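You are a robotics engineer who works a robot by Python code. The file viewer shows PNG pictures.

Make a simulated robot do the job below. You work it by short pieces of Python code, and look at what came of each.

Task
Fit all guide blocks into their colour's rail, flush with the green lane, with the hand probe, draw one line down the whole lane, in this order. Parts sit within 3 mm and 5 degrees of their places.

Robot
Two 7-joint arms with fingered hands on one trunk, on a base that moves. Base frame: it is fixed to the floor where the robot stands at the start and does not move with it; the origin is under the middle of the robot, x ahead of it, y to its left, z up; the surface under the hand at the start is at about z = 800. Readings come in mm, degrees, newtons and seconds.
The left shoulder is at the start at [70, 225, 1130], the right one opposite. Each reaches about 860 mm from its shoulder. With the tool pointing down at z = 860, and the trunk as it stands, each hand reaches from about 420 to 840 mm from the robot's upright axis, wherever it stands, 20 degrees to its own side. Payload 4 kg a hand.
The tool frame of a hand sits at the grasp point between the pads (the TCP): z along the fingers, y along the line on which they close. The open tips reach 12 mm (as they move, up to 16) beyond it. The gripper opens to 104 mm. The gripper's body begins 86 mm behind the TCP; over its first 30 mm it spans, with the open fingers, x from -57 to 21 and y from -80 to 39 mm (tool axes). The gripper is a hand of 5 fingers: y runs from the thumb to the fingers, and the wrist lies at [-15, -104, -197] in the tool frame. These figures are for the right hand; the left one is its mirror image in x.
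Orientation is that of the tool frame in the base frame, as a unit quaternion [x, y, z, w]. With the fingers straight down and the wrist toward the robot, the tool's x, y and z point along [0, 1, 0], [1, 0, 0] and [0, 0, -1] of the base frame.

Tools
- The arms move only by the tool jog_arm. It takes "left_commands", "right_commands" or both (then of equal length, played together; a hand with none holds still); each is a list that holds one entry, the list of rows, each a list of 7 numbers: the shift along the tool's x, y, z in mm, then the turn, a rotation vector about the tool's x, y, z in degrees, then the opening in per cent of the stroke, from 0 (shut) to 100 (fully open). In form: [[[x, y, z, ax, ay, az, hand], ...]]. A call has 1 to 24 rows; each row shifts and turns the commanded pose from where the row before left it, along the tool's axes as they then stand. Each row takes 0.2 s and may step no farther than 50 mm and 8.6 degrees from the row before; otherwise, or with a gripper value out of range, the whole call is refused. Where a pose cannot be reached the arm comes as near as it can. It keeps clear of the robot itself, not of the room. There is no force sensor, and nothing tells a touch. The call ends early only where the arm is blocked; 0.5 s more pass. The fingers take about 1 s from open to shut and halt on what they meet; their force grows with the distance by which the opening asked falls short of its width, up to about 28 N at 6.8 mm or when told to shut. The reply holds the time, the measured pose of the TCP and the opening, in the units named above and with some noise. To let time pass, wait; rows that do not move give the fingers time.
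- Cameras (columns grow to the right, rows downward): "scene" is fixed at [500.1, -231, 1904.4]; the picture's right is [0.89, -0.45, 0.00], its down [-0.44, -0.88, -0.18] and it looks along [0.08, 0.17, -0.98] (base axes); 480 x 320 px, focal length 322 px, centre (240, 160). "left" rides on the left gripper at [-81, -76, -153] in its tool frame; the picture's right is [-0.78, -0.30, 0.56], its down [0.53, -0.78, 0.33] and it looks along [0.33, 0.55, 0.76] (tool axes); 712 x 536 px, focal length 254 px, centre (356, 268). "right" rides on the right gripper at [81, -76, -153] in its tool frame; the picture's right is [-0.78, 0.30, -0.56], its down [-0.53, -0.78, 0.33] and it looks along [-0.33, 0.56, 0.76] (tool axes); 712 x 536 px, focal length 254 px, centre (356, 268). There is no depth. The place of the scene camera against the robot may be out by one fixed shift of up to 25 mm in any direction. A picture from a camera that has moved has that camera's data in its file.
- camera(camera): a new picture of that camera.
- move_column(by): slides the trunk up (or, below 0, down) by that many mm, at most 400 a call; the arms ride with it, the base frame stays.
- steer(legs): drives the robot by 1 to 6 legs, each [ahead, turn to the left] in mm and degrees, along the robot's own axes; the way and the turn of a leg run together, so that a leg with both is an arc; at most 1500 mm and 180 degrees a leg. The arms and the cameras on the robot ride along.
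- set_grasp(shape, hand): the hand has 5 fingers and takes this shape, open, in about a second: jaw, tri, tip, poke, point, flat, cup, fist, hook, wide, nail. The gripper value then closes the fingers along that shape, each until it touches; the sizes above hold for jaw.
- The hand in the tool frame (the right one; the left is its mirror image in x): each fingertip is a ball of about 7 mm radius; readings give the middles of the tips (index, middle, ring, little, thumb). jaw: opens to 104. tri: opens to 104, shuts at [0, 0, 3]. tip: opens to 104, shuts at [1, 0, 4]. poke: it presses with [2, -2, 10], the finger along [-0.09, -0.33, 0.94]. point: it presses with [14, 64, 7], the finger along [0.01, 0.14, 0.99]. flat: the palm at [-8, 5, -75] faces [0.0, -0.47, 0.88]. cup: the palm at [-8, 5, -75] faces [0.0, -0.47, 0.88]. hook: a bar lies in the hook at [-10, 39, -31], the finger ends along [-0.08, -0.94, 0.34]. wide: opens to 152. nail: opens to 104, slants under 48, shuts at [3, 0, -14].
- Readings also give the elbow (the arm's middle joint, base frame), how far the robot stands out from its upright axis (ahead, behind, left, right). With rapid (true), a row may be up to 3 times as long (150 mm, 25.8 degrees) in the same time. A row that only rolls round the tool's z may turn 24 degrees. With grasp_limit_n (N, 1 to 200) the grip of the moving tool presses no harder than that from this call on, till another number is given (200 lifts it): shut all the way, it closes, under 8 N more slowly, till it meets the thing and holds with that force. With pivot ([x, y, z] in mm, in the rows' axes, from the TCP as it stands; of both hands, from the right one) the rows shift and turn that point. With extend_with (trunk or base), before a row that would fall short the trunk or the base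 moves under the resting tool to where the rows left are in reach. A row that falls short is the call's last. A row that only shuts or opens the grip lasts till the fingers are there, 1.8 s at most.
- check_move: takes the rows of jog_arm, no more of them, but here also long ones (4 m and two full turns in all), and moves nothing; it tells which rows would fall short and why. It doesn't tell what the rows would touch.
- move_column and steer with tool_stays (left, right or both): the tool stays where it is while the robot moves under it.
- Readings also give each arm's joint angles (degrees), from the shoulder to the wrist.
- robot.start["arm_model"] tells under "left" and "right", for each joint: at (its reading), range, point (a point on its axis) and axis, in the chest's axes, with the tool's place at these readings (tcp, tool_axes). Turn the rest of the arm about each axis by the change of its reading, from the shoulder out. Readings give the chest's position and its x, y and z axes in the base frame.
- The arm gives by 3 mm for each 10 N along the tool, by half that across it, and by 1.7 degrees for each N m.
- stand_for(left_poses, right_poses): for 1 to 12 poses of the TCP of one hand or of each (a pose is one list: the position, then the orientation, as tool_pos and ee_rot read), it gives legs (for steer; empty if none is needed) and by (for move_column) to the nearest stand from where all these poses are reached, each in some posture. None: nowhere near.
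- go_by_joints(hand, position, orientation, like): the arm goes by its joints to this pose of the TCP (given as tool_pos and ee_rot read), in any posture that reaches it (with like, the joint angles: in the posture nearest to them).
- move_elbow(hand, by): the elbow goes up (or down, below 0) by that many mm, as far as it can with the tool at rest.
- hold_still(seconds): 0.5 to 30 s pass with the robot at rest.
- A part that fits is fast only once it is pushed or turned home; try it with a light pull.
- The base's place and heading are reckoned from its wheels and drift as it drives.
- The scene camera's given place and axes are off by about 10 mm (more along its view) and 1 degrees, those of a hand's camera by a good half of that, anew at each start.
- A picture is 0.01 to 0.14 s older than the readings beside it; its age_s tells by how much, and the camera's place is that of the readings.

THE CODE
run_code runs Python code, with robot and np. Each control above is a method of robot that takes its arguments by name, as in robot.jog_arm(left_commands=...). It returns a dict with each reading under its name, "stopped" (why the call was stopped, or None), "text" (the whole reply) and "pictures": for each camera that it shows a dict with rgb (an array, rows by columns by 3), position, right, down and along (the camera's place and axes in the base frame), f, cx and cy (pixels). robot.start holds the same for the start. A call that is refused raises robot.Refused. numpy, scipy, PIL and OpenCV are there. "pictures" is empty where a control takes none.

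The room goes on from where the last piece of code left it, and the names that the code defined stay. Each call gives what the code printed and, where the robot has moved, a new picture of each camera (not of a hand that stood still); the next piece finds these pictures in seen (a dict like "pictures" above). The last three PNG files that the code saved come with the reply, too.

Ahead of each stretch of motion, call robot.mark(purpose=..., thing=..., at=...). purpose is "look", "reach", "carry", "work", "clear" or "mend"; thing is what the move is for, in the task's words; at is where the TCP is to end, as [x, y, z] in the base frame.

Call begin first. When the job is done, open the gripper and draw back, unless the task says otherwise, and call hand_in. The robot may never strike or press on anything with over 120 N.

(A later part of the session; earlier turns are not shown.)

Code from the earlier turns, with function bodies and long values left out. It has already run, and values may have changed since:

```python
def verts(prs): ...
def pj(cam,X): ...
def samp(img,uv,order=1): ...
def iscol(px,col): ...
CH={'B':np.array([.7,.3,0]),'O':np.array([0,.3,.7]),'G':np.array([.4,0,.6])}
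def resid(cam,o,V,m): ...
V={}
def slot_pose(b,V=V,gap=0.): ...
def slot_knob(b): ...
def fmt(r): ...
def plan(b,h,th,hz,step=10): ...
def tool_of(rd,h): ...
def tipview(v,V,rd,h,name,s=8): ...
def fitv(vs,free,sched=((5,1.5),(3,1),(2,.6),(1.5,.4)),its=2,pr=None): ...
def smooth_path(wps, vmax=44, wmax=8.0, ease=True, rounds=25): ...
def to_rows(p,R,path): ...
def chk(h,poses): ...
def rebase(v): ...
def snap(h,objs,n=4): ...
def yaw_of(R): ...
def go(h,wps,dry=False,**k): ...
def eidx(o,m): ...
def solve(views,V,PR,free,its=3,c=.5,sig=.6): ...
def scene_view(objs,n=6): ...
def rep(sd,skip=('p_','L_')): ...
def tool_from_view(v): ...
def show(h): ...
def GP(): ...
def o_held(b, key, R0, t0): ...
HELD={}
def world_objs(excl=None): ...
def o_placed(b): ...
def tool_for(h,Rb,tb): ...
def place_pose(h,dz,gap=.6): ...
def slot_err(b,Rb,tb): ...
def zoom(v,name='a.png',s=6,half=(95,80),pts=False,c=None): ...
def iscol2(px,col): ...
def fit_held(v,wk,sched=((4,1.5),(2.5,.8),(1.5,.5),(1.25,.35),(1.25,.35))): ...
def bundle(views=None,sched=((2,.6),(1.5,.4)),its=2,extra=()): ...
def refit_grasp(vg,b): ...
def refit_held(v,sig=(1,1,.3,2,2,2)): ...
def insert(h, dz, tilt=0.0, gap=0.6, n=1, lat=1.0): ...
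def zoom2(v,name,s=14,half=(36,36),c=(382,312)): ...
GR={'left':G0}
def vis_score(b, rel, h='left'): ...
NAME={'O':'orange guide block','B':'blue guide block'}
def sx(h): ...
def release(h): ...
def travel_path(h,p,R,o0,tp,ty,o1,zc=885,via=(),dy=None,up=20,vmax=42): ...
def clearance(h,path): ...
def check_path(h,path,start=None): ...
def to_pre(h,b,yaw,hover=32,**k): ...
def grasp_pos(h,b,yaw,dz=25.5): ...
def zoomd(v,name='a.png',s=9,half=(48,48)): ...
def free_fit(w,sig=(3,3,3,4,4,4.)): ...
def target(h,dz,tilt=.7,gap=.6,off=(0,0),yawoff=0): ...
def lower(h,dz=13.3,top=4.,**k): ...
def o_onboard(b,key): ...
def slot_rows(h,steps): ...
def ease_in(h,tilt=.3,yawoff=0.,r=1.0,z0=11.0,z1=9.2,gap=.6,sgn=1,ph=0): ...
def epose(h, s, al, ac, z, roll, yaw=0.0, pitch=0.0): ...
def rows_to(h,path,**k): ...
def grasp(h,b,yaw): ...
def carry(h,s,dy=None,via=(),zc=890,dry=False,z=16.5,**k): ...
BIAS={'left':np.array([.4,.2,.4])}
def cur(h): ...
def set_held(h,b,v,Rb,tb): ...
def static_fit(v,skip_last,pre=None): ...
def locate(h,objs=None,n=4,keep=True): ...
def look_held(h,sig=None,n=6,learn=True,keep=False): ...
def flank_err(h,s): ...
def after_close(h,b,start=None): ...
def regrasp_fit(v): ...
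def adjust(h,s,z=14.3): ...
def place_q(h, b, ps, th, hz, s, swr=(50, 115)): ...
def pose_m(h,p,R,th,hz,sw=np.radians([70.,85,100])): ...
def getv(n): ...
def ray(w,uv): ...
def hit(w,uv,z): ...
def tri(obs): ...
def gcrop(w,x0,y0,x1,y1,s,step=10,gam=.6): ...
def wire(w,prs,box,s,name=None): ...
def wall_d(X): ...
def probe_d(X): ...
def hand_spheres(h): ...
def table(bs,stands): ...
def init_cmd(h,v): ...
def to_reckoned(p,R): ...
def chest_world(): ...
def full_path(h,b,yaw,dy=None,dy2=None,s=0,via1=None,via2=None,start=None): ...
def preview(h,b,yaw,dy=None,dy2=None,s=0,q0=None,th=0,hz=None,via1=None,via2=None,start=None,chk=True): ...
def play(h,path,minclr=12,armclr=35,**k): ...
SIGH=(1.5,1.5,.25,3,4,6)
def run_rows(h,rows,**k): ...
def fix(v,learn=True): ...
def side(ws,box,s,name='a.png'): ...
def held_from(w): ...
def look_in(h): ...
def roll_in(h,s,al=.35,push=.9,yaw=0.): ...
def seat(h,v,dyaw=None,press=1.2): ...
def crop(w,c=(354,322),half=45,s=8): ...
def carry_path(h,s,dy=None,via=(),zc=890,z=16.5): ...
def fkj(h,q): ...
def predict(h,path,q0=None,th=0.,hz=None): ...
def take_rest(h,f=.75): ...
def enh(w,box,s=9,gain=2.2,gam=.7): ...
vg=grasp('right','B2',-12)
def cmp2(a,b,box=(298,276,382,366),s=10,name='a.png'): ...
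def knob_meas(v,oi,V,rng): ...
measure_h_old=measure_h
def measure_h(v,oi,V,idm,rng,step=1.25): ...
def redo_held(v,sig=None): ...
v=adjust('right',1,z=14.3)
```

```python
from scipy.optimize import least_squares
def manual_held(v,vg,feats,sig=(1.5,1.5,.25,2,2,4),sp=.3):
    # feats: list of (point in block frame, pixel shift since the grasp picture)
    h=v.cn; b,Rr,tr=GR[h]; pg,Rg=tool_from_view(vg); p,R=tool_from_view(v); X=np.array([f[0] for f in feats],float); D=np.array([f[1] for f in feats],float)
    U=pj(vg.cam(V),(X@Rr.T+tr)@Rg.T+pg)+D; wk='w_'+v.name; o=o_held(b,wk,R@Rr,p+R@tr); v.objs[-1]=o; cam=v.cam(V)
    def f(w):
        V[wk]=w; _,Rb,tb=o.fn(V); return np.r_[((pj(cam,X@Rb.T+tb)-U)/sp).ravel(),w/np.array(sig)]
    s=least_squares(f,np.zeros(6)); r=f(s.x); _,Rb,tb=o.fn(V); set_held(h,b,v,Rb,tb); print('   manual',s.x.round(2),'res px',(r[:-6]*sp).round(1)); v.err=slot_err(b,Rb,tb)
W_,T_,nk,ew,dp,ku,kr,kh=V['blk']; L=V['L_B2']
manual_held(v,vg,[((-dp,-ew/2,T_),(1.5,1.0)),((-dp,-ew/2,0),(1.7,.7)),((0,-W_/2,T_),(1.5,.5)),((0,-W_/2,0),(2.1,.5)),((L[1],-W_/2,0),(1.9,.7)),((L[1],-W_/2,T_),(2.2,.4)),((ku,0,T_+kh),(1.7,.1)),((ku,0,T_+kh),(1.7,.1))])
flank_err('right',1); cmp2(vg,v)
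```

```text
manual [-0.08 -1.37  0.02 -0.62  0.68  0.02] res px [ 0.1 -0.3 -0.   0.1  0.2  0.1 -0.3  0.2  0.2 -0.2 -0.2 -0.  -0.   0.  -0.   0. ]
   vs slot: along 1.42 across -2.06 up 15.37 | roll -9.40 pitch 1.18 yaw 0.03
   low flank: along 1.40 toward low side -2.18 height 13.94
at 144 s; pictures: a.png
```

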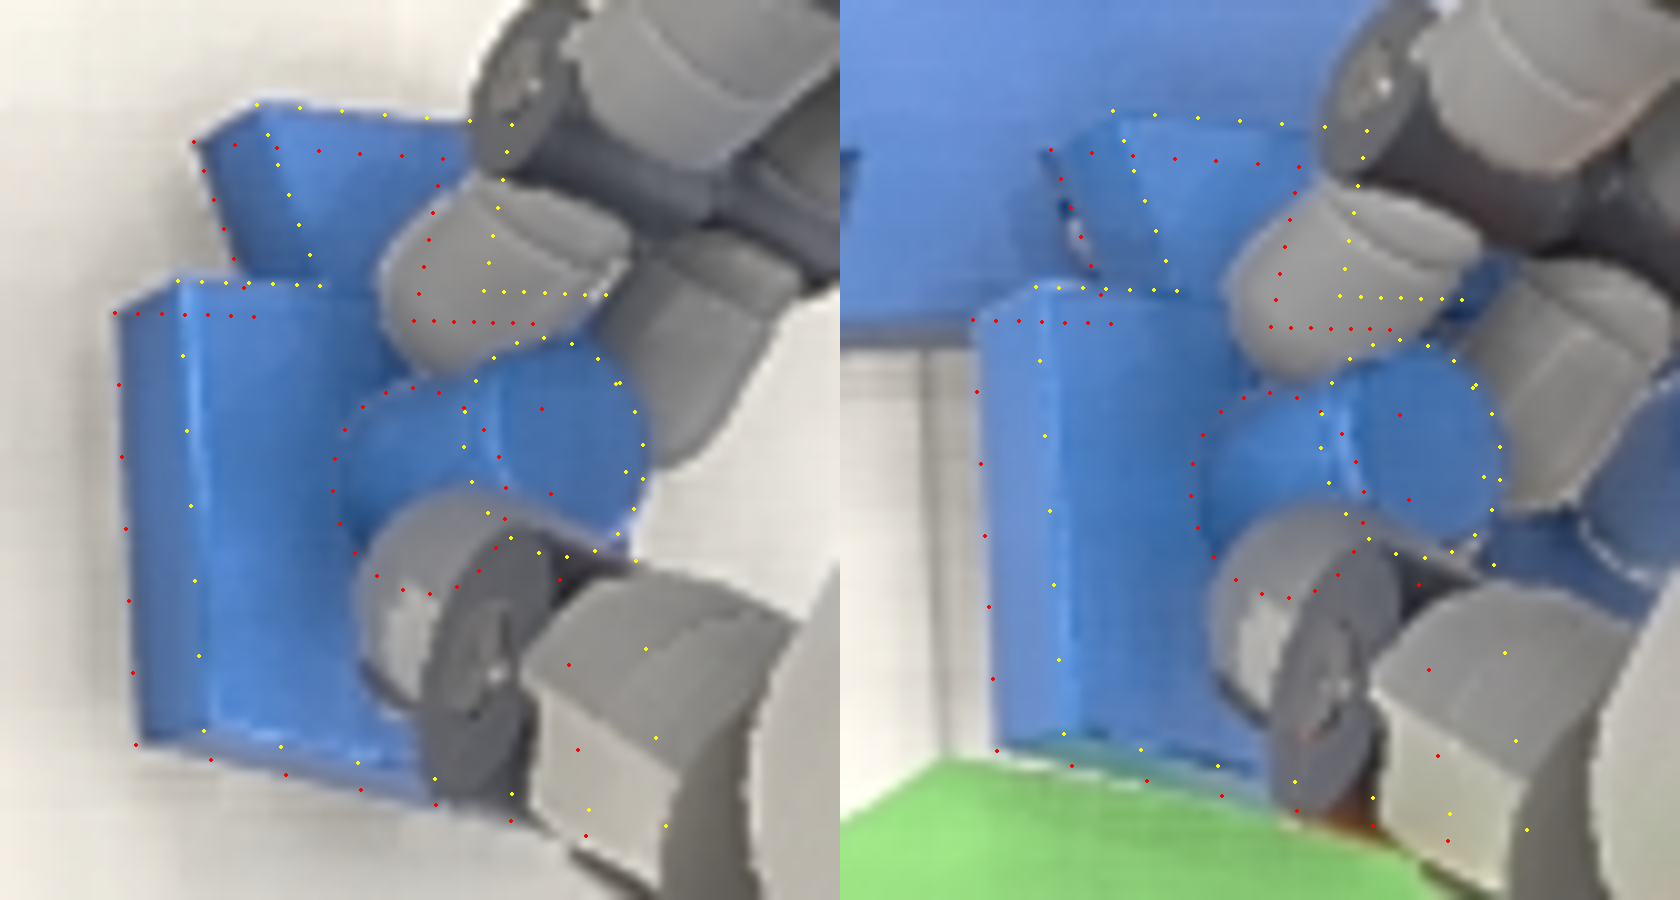

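```python
take_rest('right',.4)
v=roll_in('right',1); zoomd(v)
```

```text
rest [-0.27  0.09 -0.21] bias [0.73 0.4  0.22]
t 146.1 right pos [442.3 274.  844.7] yaw -20.5 gap 11.0 q [72, 11, -100, 89, 48, -105, 140] elb [ 465.   23. 1116.] chest z 1218.6
r84 (1176, np.float64(0.31)) [ 0.91  0.37  0.35  0.    0.04 -0.1 ] off [ 0.19 -0.83  1.19] [ 0.15 -0.06 -0.22]
   held 127 0.19 moved in hand [-0.78  0.51  0.32  0.61 -1.16  0.76] sd [0.16 0.19 0.34 0.47 0.5  0.39]
   vs slot: along 0.25 across 0.02 up 7.38 | roll -0.59 pitch 1.32 yaw 0.54
at 146 s; pictures: scene, right, a.png
```

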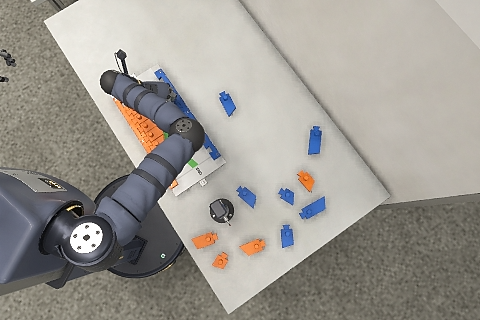

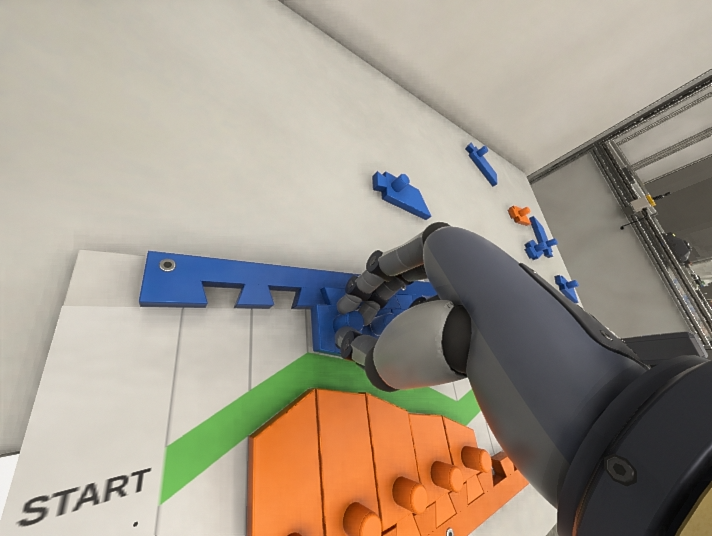

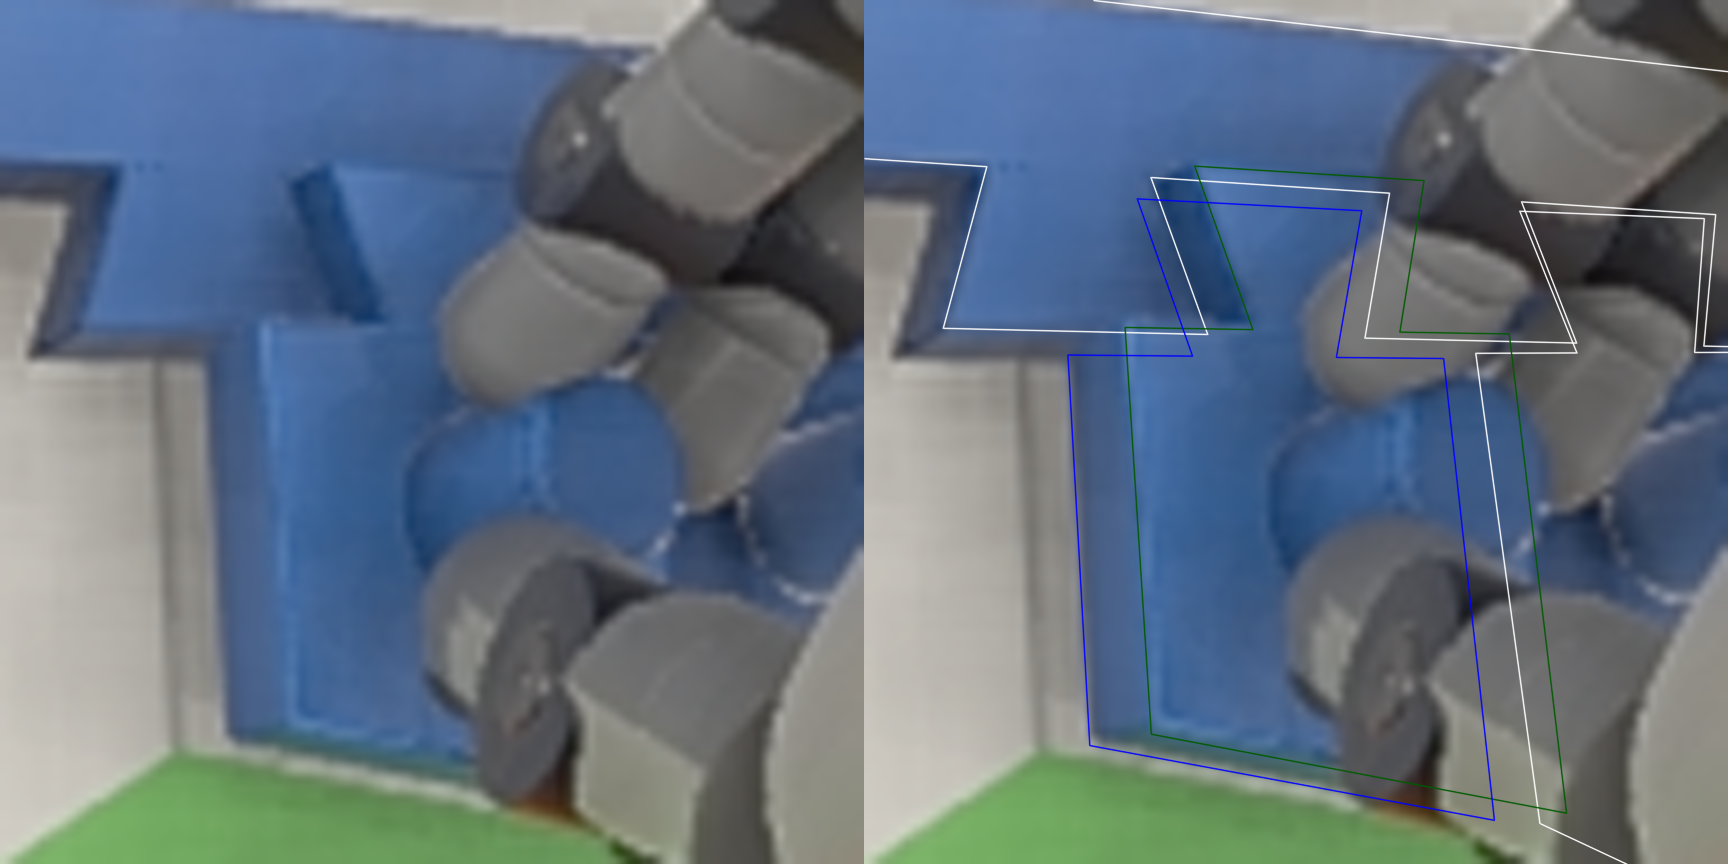

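```python
v=seat('right',v); zoomd(v); BB=BIAS['right'].copy()
for yaw in (60,70,80,90,100):
    F,_=preview('right','B7',yaw,s=1)
```

```text
t 147.0 right pos [444.1 275.8 838.2] yaw -20.8 gap 10.3 q [72, 11, -100, 88, 47, -105, 140] elb [ 463.   27. 1114.] chest z 1217.2
r85 (1196, np.float64(0.31)) [-1.23 -1.   -0.5   0.08 -0.03  0.03] off [ 0.19 -0.23  1.91] [ 0.19 -0.3   0.09]
   held 125 0.2 moved in hand [ 0.58  0.15 -0.1   0.03  0.76 -0.04] sd [0.14 0.19 0.32 0.47 0.5  0.41]
   vs slot: along -0.27 across -0.66 up -0.22 | roll -0.73 pitch 0.81 yaw 0.43
B7 pick 60 place -54 rel 118 rows 17 19 hand clr (75, 229) (80, 229) arm clr 81.0 86.0  every row is in reach
     q pick [  92.   95. -128.   81.  141.  -31.  -72.] place [  74.    2.  -96.   69.   64. -107.  161.] elbow [ 439.   73. 1124.] min margin [78. 19. 19. 16. 23.  2. 11.]
B7 pick 70 place -44 rel 128 rows 17 19 hand clr (73, 228) (80, 228) arm clr 82.0 89.0  every row is in reach
     q pick [  92.   92. -129.   76.  149.  -39.  -86.] place [  72.    4.  -94.   74.   57. -107.  154.] elbow [ 444.   62. 1114.] min margin [76. 21. 18. 16. 15.  2. 18.]
B7 pick 80 place -34 rel 138 rows 17 19 hand clr (72, 228) (78, 228) arm clr 84.0 90.0  every row is in reach
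     q pick [  90.   89. -129.   71.  153.  -47.  -97.] place [  72.    6.  -95.   79.   52. -105.  148.] elbow [ 451.   52. 1112.] min margin [74. 24. 18. 17. 11.  4. 24.]
B7 pick 90 place -24 rel 148 rows 18 19 hand clr (72, 230) (77, 230) arm clr 85.0 93.0  every row is in reach
     q pick [  87.   85. -128.   65.  156.  -55. -106.] place [  72.    8.  -97.   84.   48. -102.  142.] elbow [ 460.   42. 1116.] min margin [74. 27. 19. 17.  8.  8. 30.]
B7 pick 100 place -14 rel 158 rows 19 19 hand clr (71, 222) (79, 222) arm clr 88.0 98.0  every row is in reach
     q pick [  84.   81. -127.   59.  157.  -62. -114.] place [ 73.  11. -99.  89.  45. -98. 136.] elbow [ 468.   31. 1120.] min margin [73. 29. 20. 17.  7.  8. 33.]
at 147 s; pictures: scene, right, a.png
```

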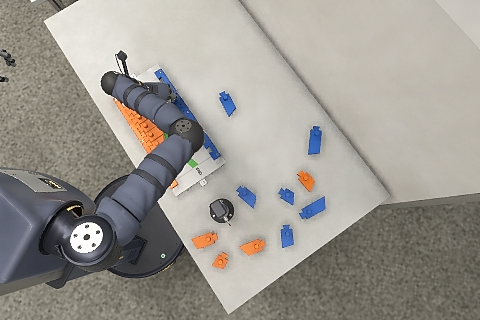

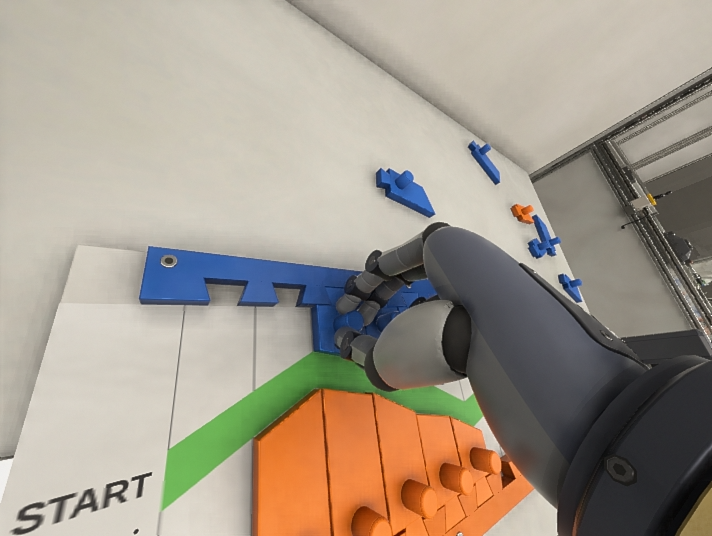

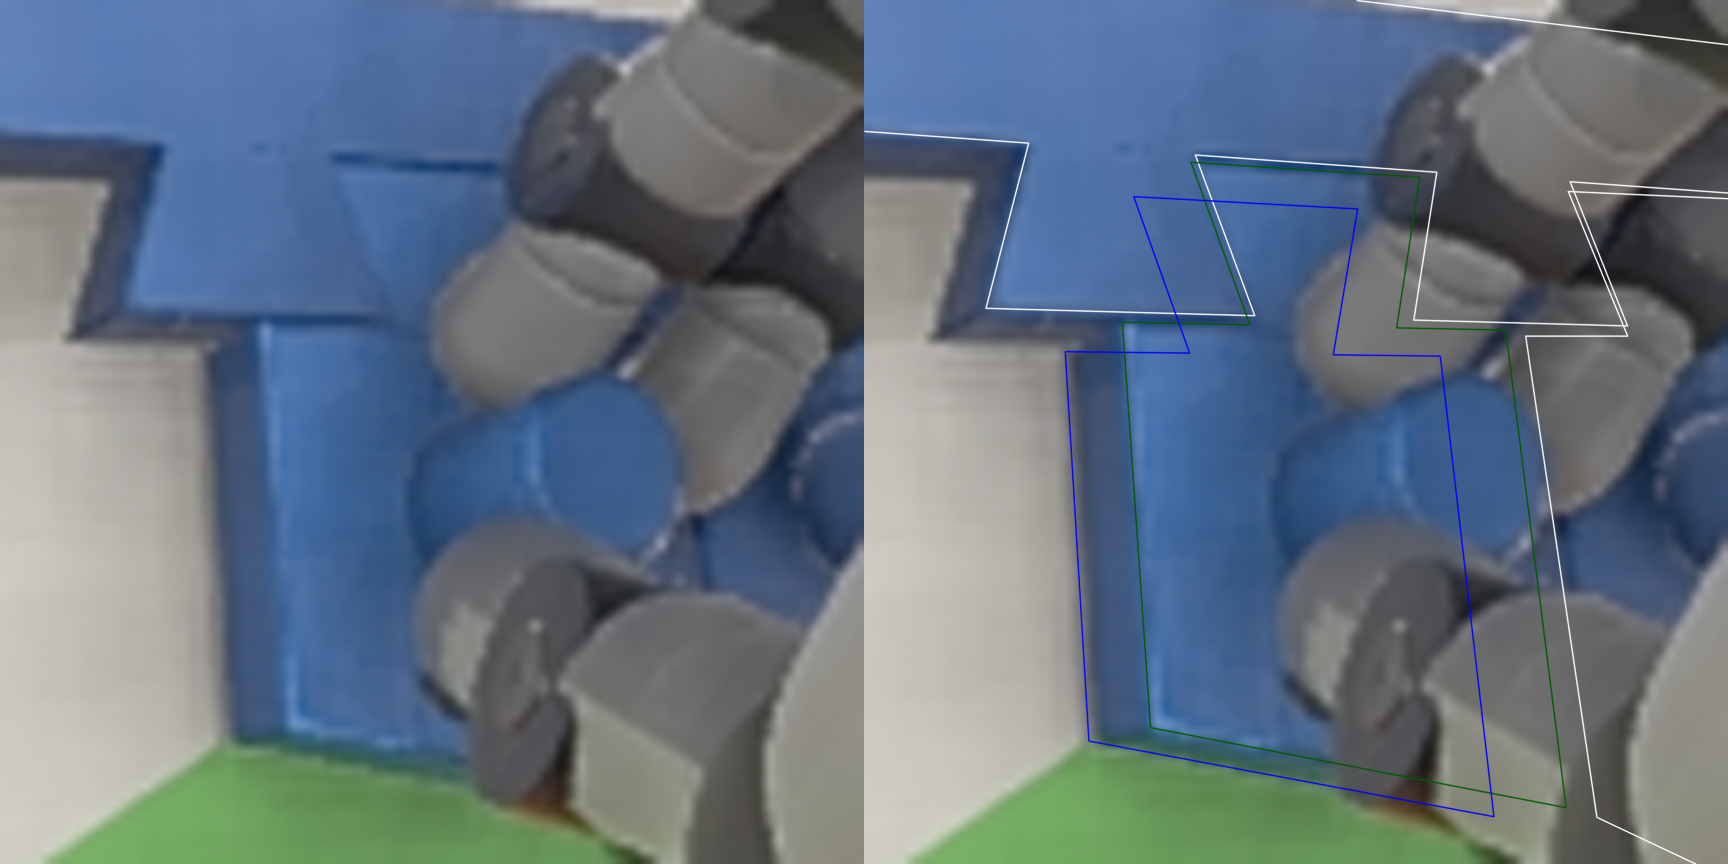

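```python
v=to_pre('right','B7',85); zoom(v,'a.png',4,(140,110),True)
```

```text
17 rows, clearance probe/wall (72, 229) arm 85 forecast q [  93.   91. -125.   72.  145.  -54.  -93.]
t 152.2 right pos [ 668.9 -225.2  858.1] yaw 84.6 gap 31.9 q [89, 91, -121, 71, 146, -54, -94] elb [ 410. -386. 1206.] chest z 1218.6
r86 (833, np.float64(0.2)) [-2.16  0.85 -0.99 -0.04 -0.03  0.01] off [-1.99  1.32 -1.62] [ 0.39 -0.11  0.14]
block moved [-0.01  0.02  0.03] {}
at 152 s; pictures: scene, right, a.png
```

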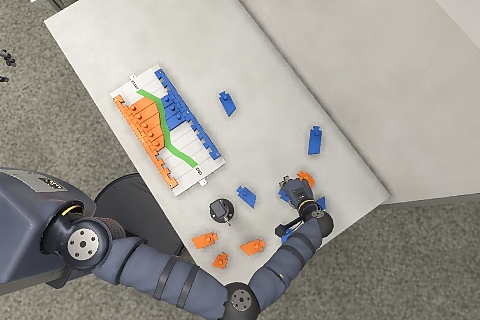

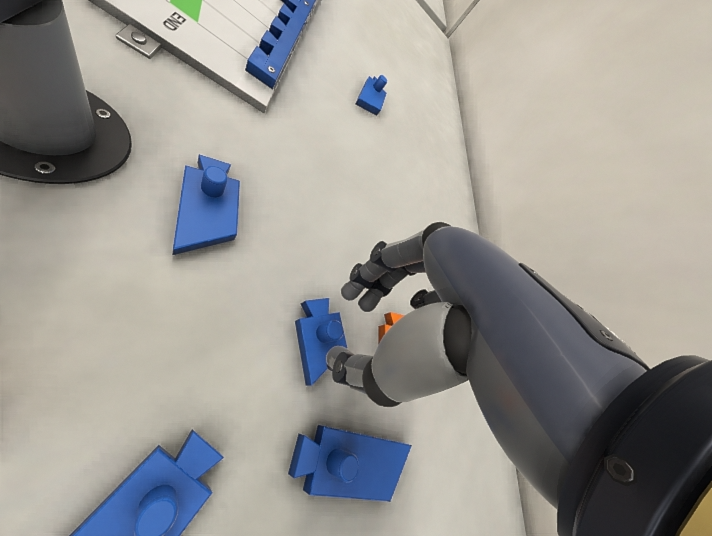

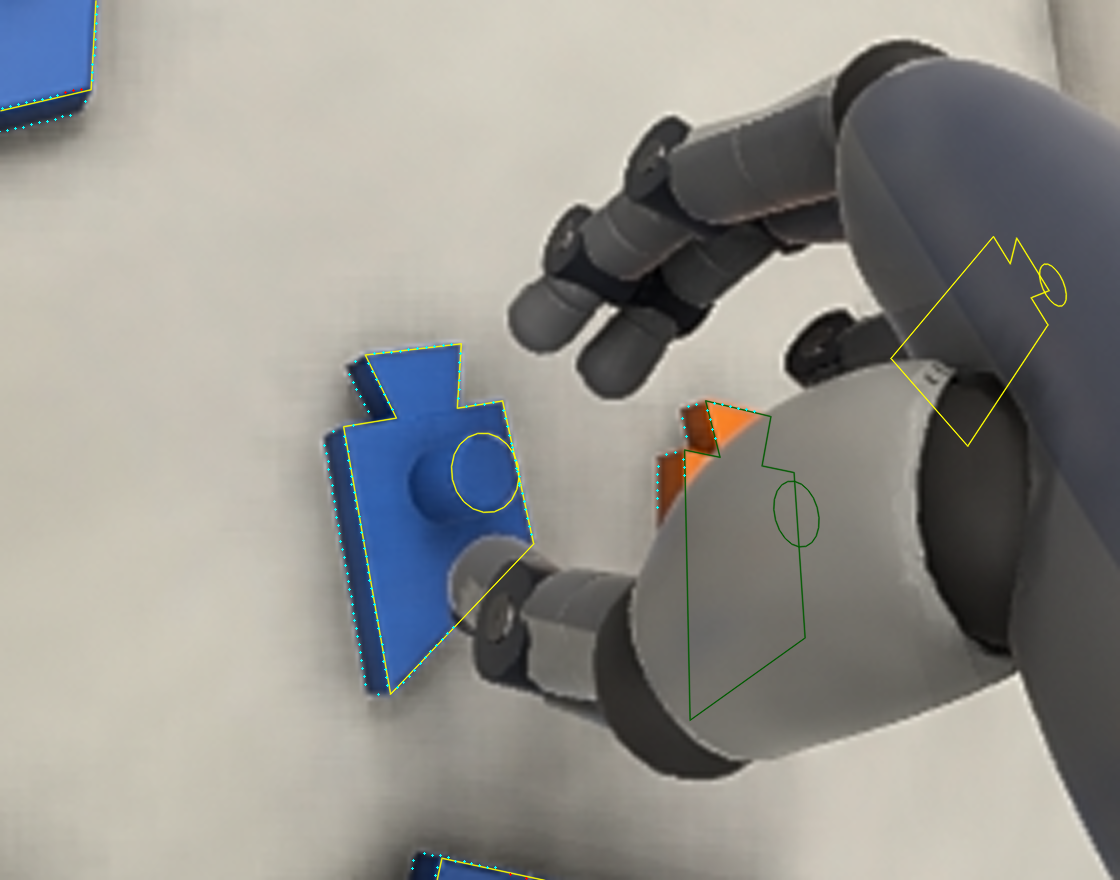

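```python
take_rest('right',.4); BIAS['right'][2]=0.0
vg=grasp('right','B7',85); zoom(vg,'a.png',7,(80,80),True)
```

```text
rest [-0.9   0.59 -0.73] bias [-0.72  1.36 -0.96]
t 154.3 right pos [ 670.  -225.2  823.8] yaw 84.6 gap 13.1 q [83, 86, -124, 67, 156, -51, -102] elb [ 425. -368. 1203.] chest z 1218.6
   tips [8.5, 12.2, 2.6] [-9.0, 13.2, 3.3] [1.5, -8.6, 0.3]
   fit 212 0.17 knob in tool [0.14 2.72 1.32] sd z 0.05
r88 (650, np.float64(0.24)) [-1.14 -0.02  0.11 -0.12 -0.07 -0.09] off [ 0.35  0.36 -2.73] [ 0.28 -0.23  0.04] shifted by [ 1.21  2.32 -1.92]
at 154 s; pictures: scene, right, a.png
```

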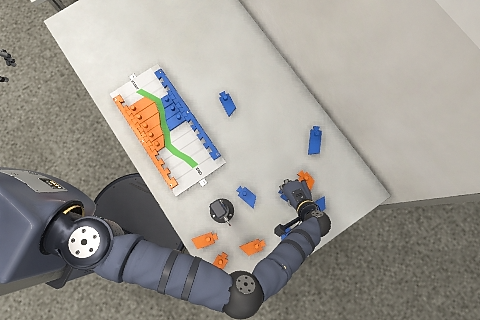

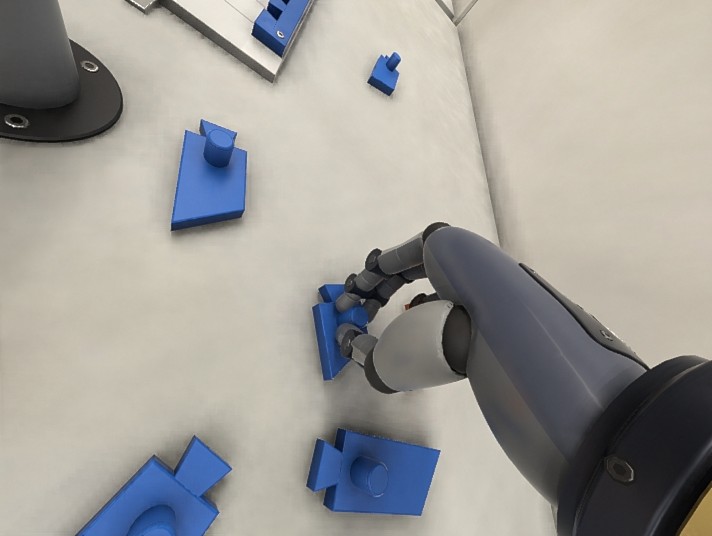

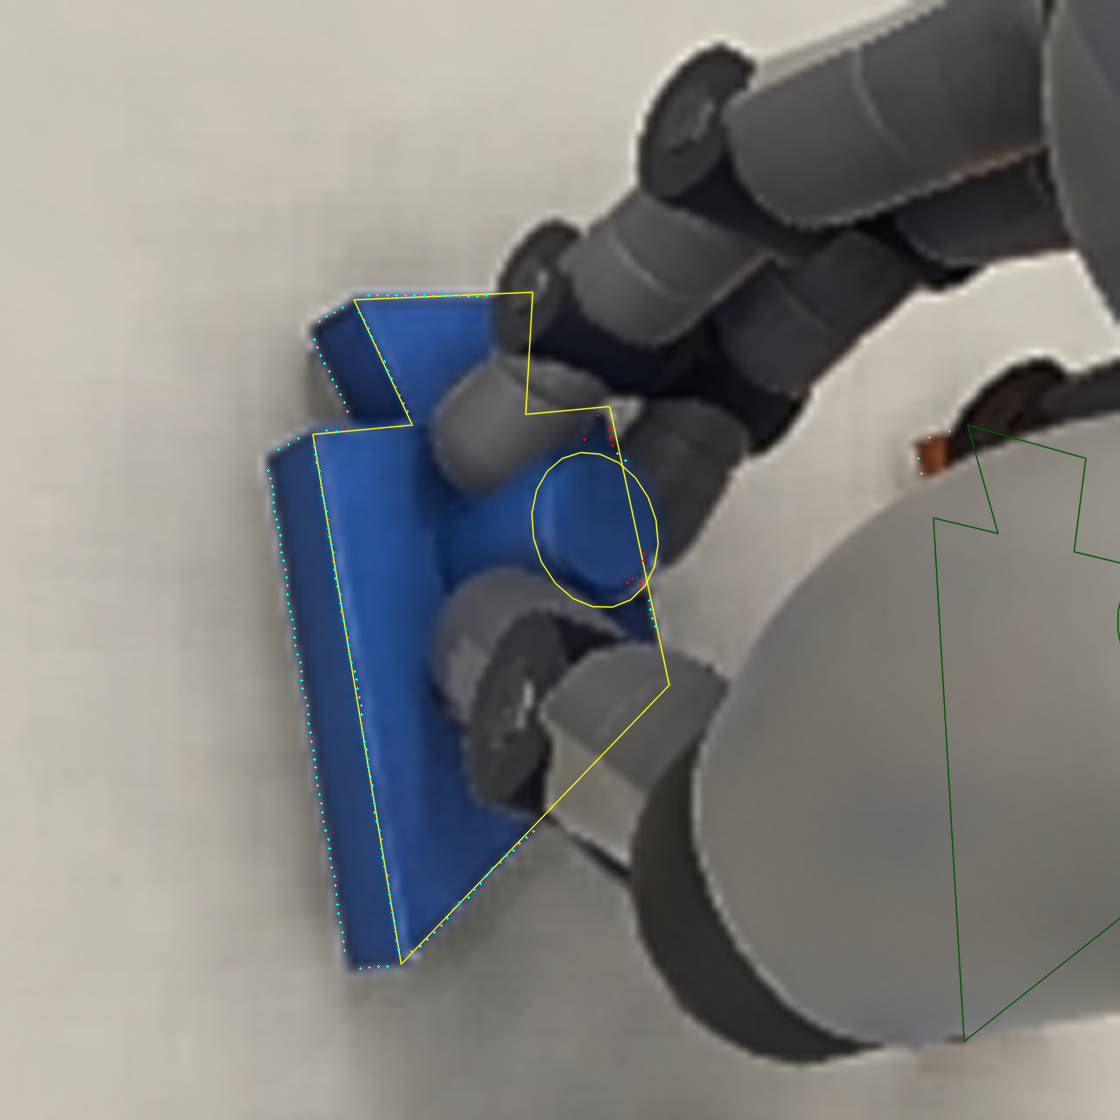

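```python
BIAS['right']=BB.copy()
v=carry('right',1,z=16.5); cmp2(vg,v,box=(300,276,384,384),s=9)
```

```text
19 rows, clearance probe/wall (77, 228) arm 88 forecast q [  70.    7.  -94.   82.   47. -105.  143.]
t 158.6 right pos [435.9 314.3 849.8] yaw -26.9 gap 12.9 q [68, 7, -91, 82, 43, -106, 141] elb [ 448.   39. 1097.] chest z 1220.9
r89 (1028, np.float64(0.27)) [ 0.5  -1.51 -0.67 -0.01  0.04 -0.01] off [ 0.09 -0.52 -1.98] [ 0.05 -0.07  0.06]
   held 155 0.18 moved in hand [-1.29  0.41  0.02 -2.77  2.71 -3.  ] sd [0.09 0.13 0.21 0.45 0.49 0.24]
   vs slot: along 2.56 across 0.33 up 14.87 | roll -4.67 pitch -2.82 yaw -3.12
   low flank: along 3.12 toward low side 0.65 height 13.74
at 159 s; pictures: scene, right, a.png
```

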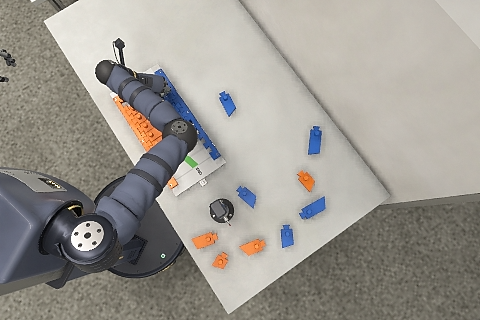

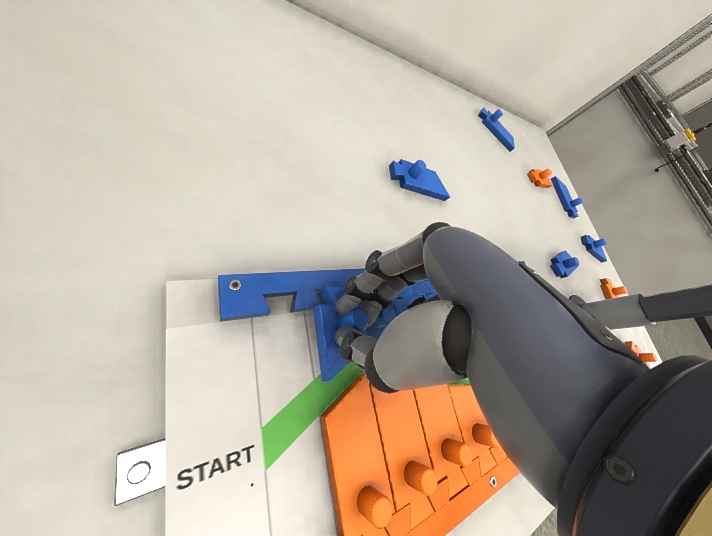

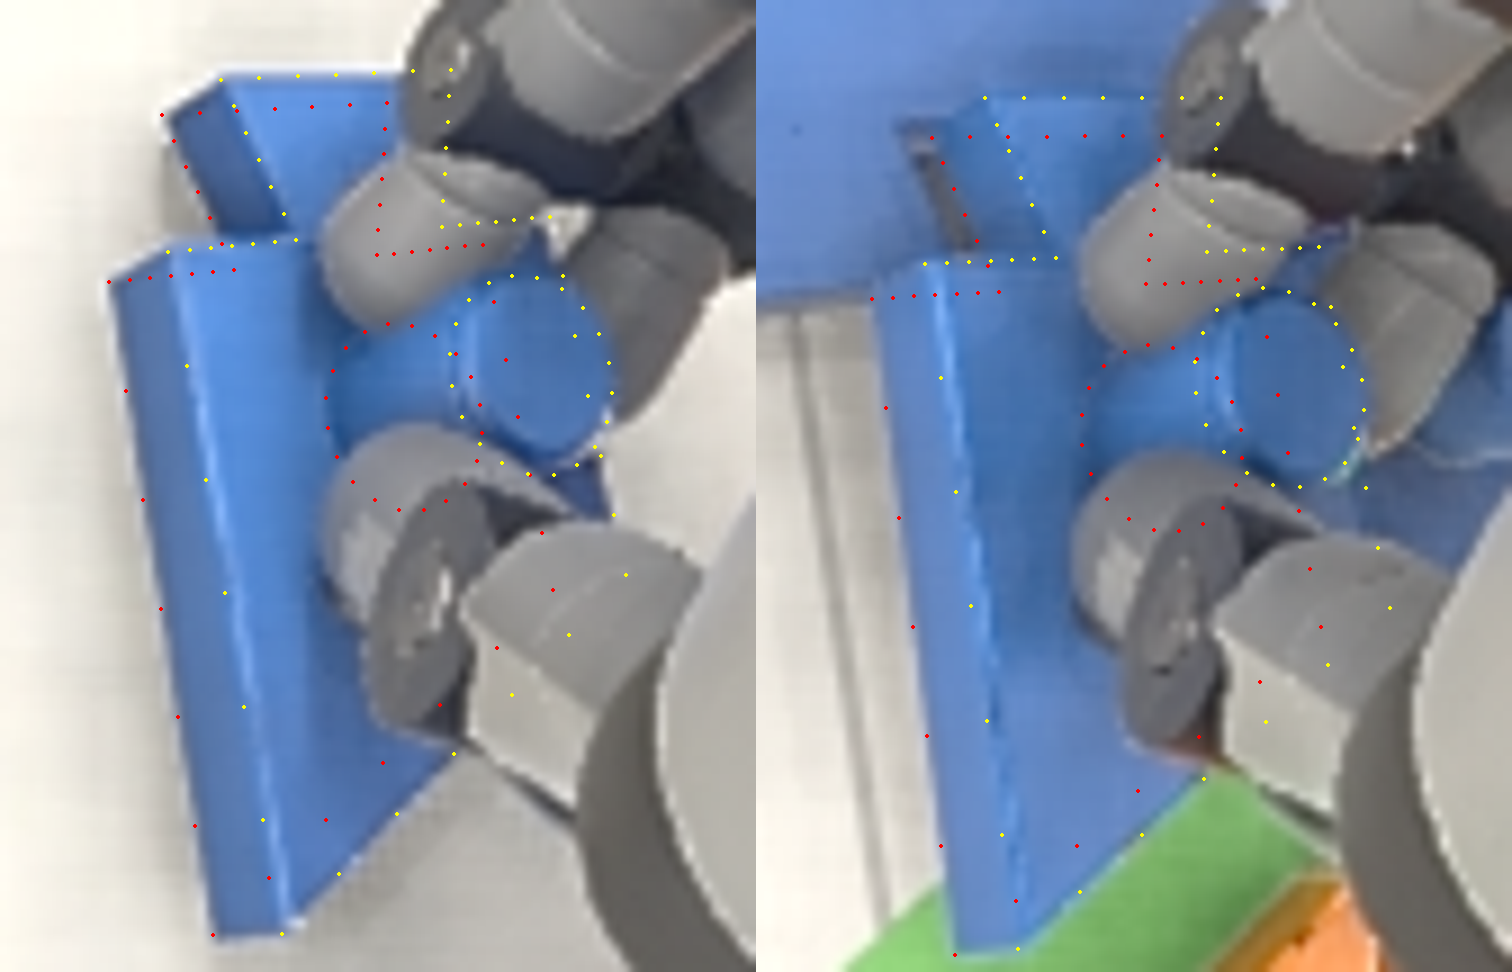

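```python
def corners(b):
    L=V['L_'+b]; c={}
    for nm,(x,y) in dict(dm=(-dp,-ew/2),dp=(-dp,ew/2),nm=(0,-nk/2),np=(0,nk/2),sm=(0,-W_/2),sp=(0,W_/2),em=(L[1],-W_/2),ep=(L[0],W_/2)).items(): c[nm+'0']=(x,y,0); c[nm+'1']=(x,y,T_)
    c['k']=(ku,0,T_+kh); return c
def man(v,vg,**kw):
    c=corners(HELD[v.cn][0]); f=[(c[k],d) for k,d in kw.items()]+([(c['k'],kw['k'])] if 'k' in kw else []); manual_held(v,vg,f)
man(v,vg,dm1=(1.0,2.2),dm0=(1.6,1.9),sm1=(.3,1.6),sm0=(.8,1.2),em0=(-1.4,1.7),em1=(-2.0,2.0),k=(-.2,2.2)); flank_err('right',1); cmp2(vg,v,box=(300,276,384,384),s=9)
```

```text
manual [-1.59  0.11 -0.09 -1.78  0.58 -2.17] res px [ 0.1 -0.4 -0.1 -0.1  0.1 -0.2  0.   0.3 -0.   0.2  0.1 -0.  -0.1  0.1 -0.1  0.1]
   vs slot: along 2.08 across 0.12 up 15.35 | roll -5.35 pitch -0.62 yaw -2.15
   low flank: along 2.45 toward low side 0.33 height 14.37
at 159 s; pictures: a.png
```

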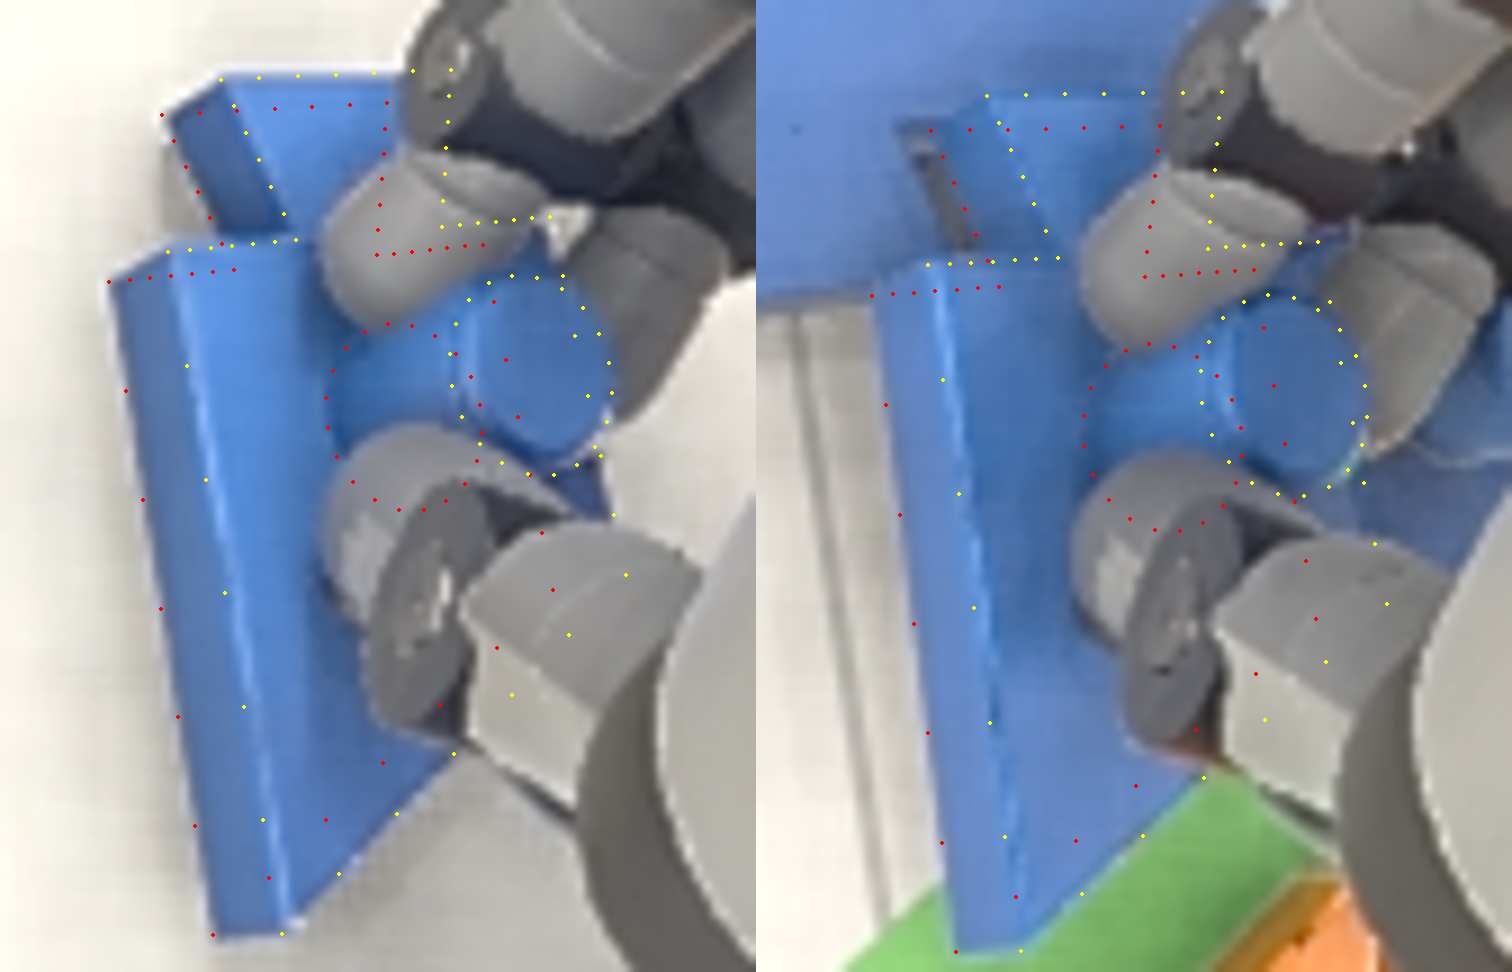

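```python
def adjust(h,s,z=14.3,dz=1.0):
    robot.mark(purpose="carry",thing=NAME[HELD[h][0][0]],at=place_pose(h,0)[0].tolist())
    rows_to(h,[epose(h,s,.35,-1.3,z,7)]); v=look_held(h); flank_err(h,s); return v
v0=v; v=adjust('right',1,z=14.5); cmp2(v0,v,box=(300,276,384,384),s=9)
```

```text
t 159.3 right pos [438.4 314.1 849.3] yaw -24.7 gap 12.8 q [68, 9, -92, 84, 42, -104, 141] elb [ 452.   30. 1096.] chest z 1220.9
r90 (1024, np.float64(0.27)) [-0.12 -1.55 -0.58  0.03  0.08 -0.  ] off [ 0.45 -0.47 -0.54] [-0.1   0.29 -0.03]
   held 174 0.16 moved in hand [0.08 0.76 0.1  0.36 2.05 1.61] sd [0.09 0.11 0.2  0.43 0.5  0.23]
   vs slot: along 0.51 across -2.64 up 15.01 | roll -9.29 pitch -1.86 yaw 1.37
   low flank: along 0.31 toward low side -2.95 height 13.24
at 159 s; pictures: scene, a.png
```

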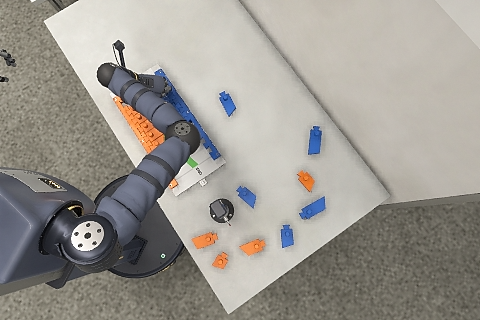

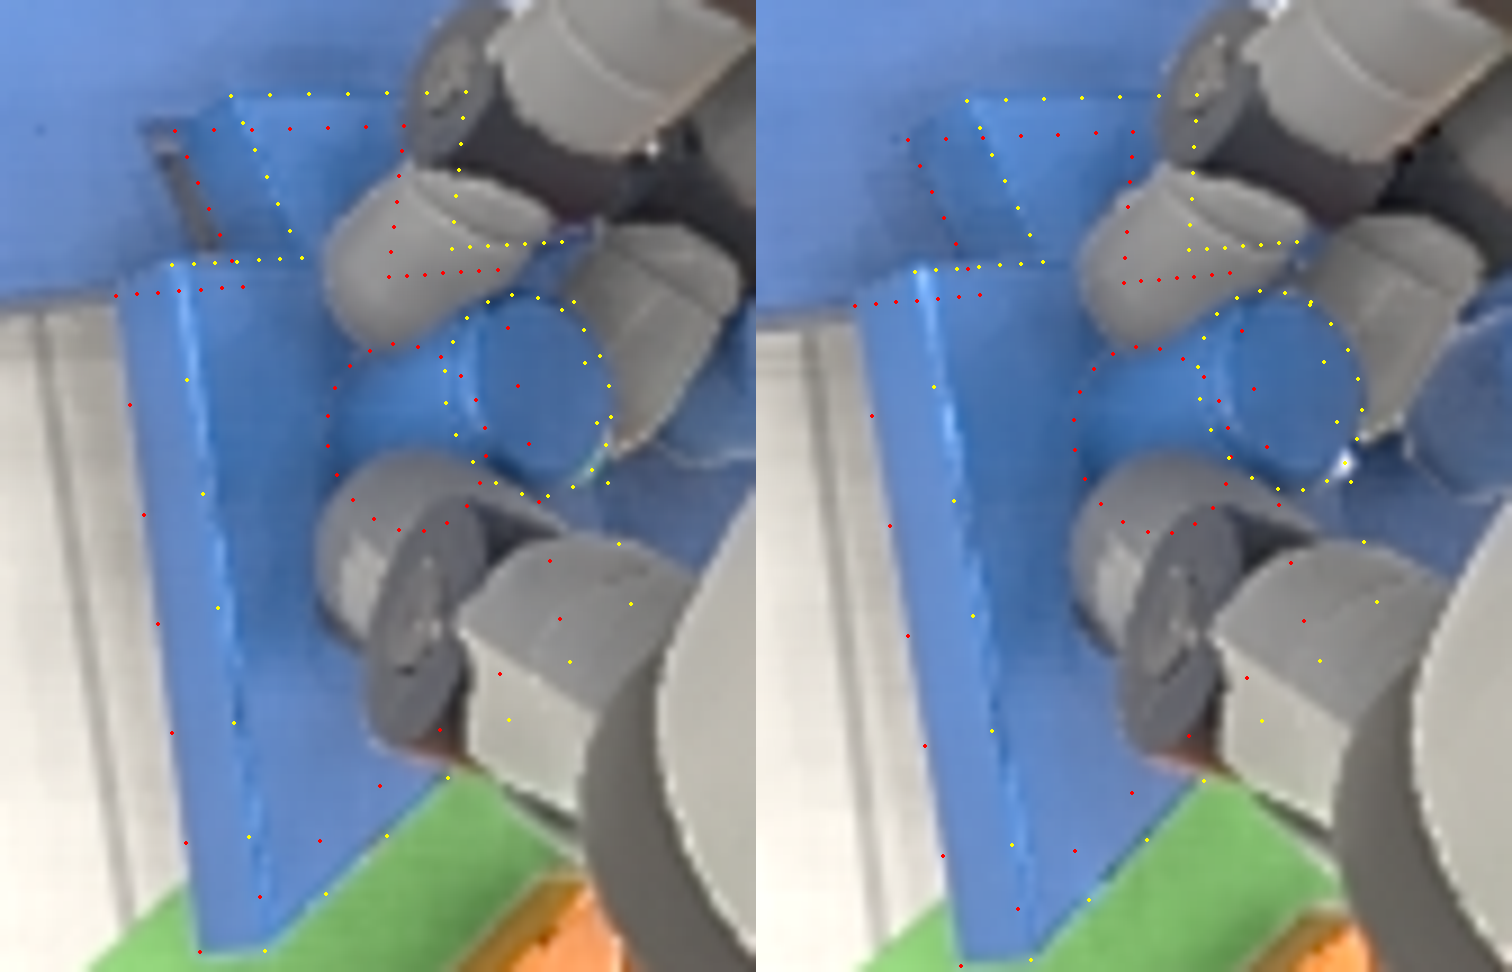

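```python
man(v,vg,dm1=(-1.4,2.5),dm0=(-1.3,2.0),sm1=(-1.2,2.0),sm0=(-1.0,2.1),em0=(-1.0,2.5),em1=(-1.1,2.8),k=(-.7,2.1)); flank_err('right',1); zoomd(v)
```

```text
manual [-1.52  0.78 -0.07  0.33  0.37  0.08] res px [ 0.3 -0.5  0.1  0.   0.1  0.1 -0.2  0.1 -0.   0.2  0.2 -0.1 -0.2  0.  -0.2  0. ]
   vs slot: along -0.14 across -2.72 up 15.32 | roll -9.03 pitch 0.07 yaw 2.21
   low flank: along -0.50 toward low side -3.11 height 13.84
at 159 s; pictures: a.png
```

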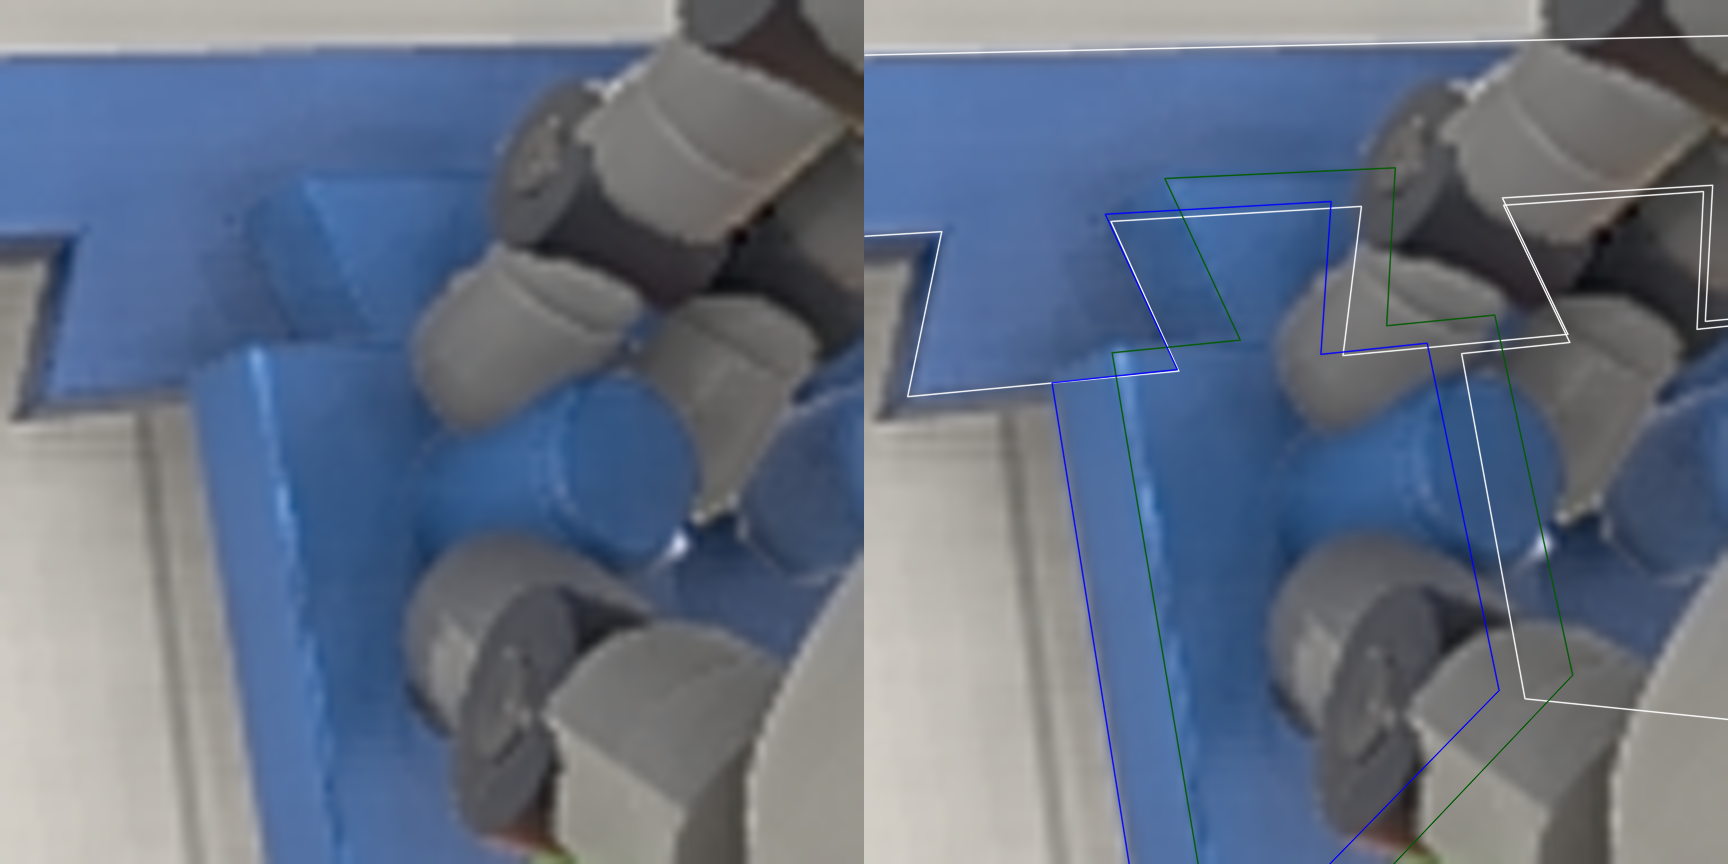

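```python
v=roll_in('right',1,al=.1); zoomd(v)
```

```text
t 161.2 right pos [438.8 315.6 838.6] yaw -27.2 gap 12.9 q [68, 2, -94, 73, 45, -108, 137] elb [ 430.   65. 1097.] chest z 1221.2
r91 (902, np.float64(0.3)) [-0.59 -1.44  1.14  0.08 -0.01 -0.06] off [0.61 0.27 0.75] [ 0.17 -0.07 -0.05]
   held 176 0.21 moved in hand [-0.49 -0.27  0.16  0.54  0.54 -0.18] sd [0.09 0.2  0.28 0.48 0.55 0.37]
   vs slot: along 0.11 across -0.05 up 6.31 | roll -0.77 pitch -0.37 yaw -0.23
at 161 s; pictures: scene, right, a.png
```

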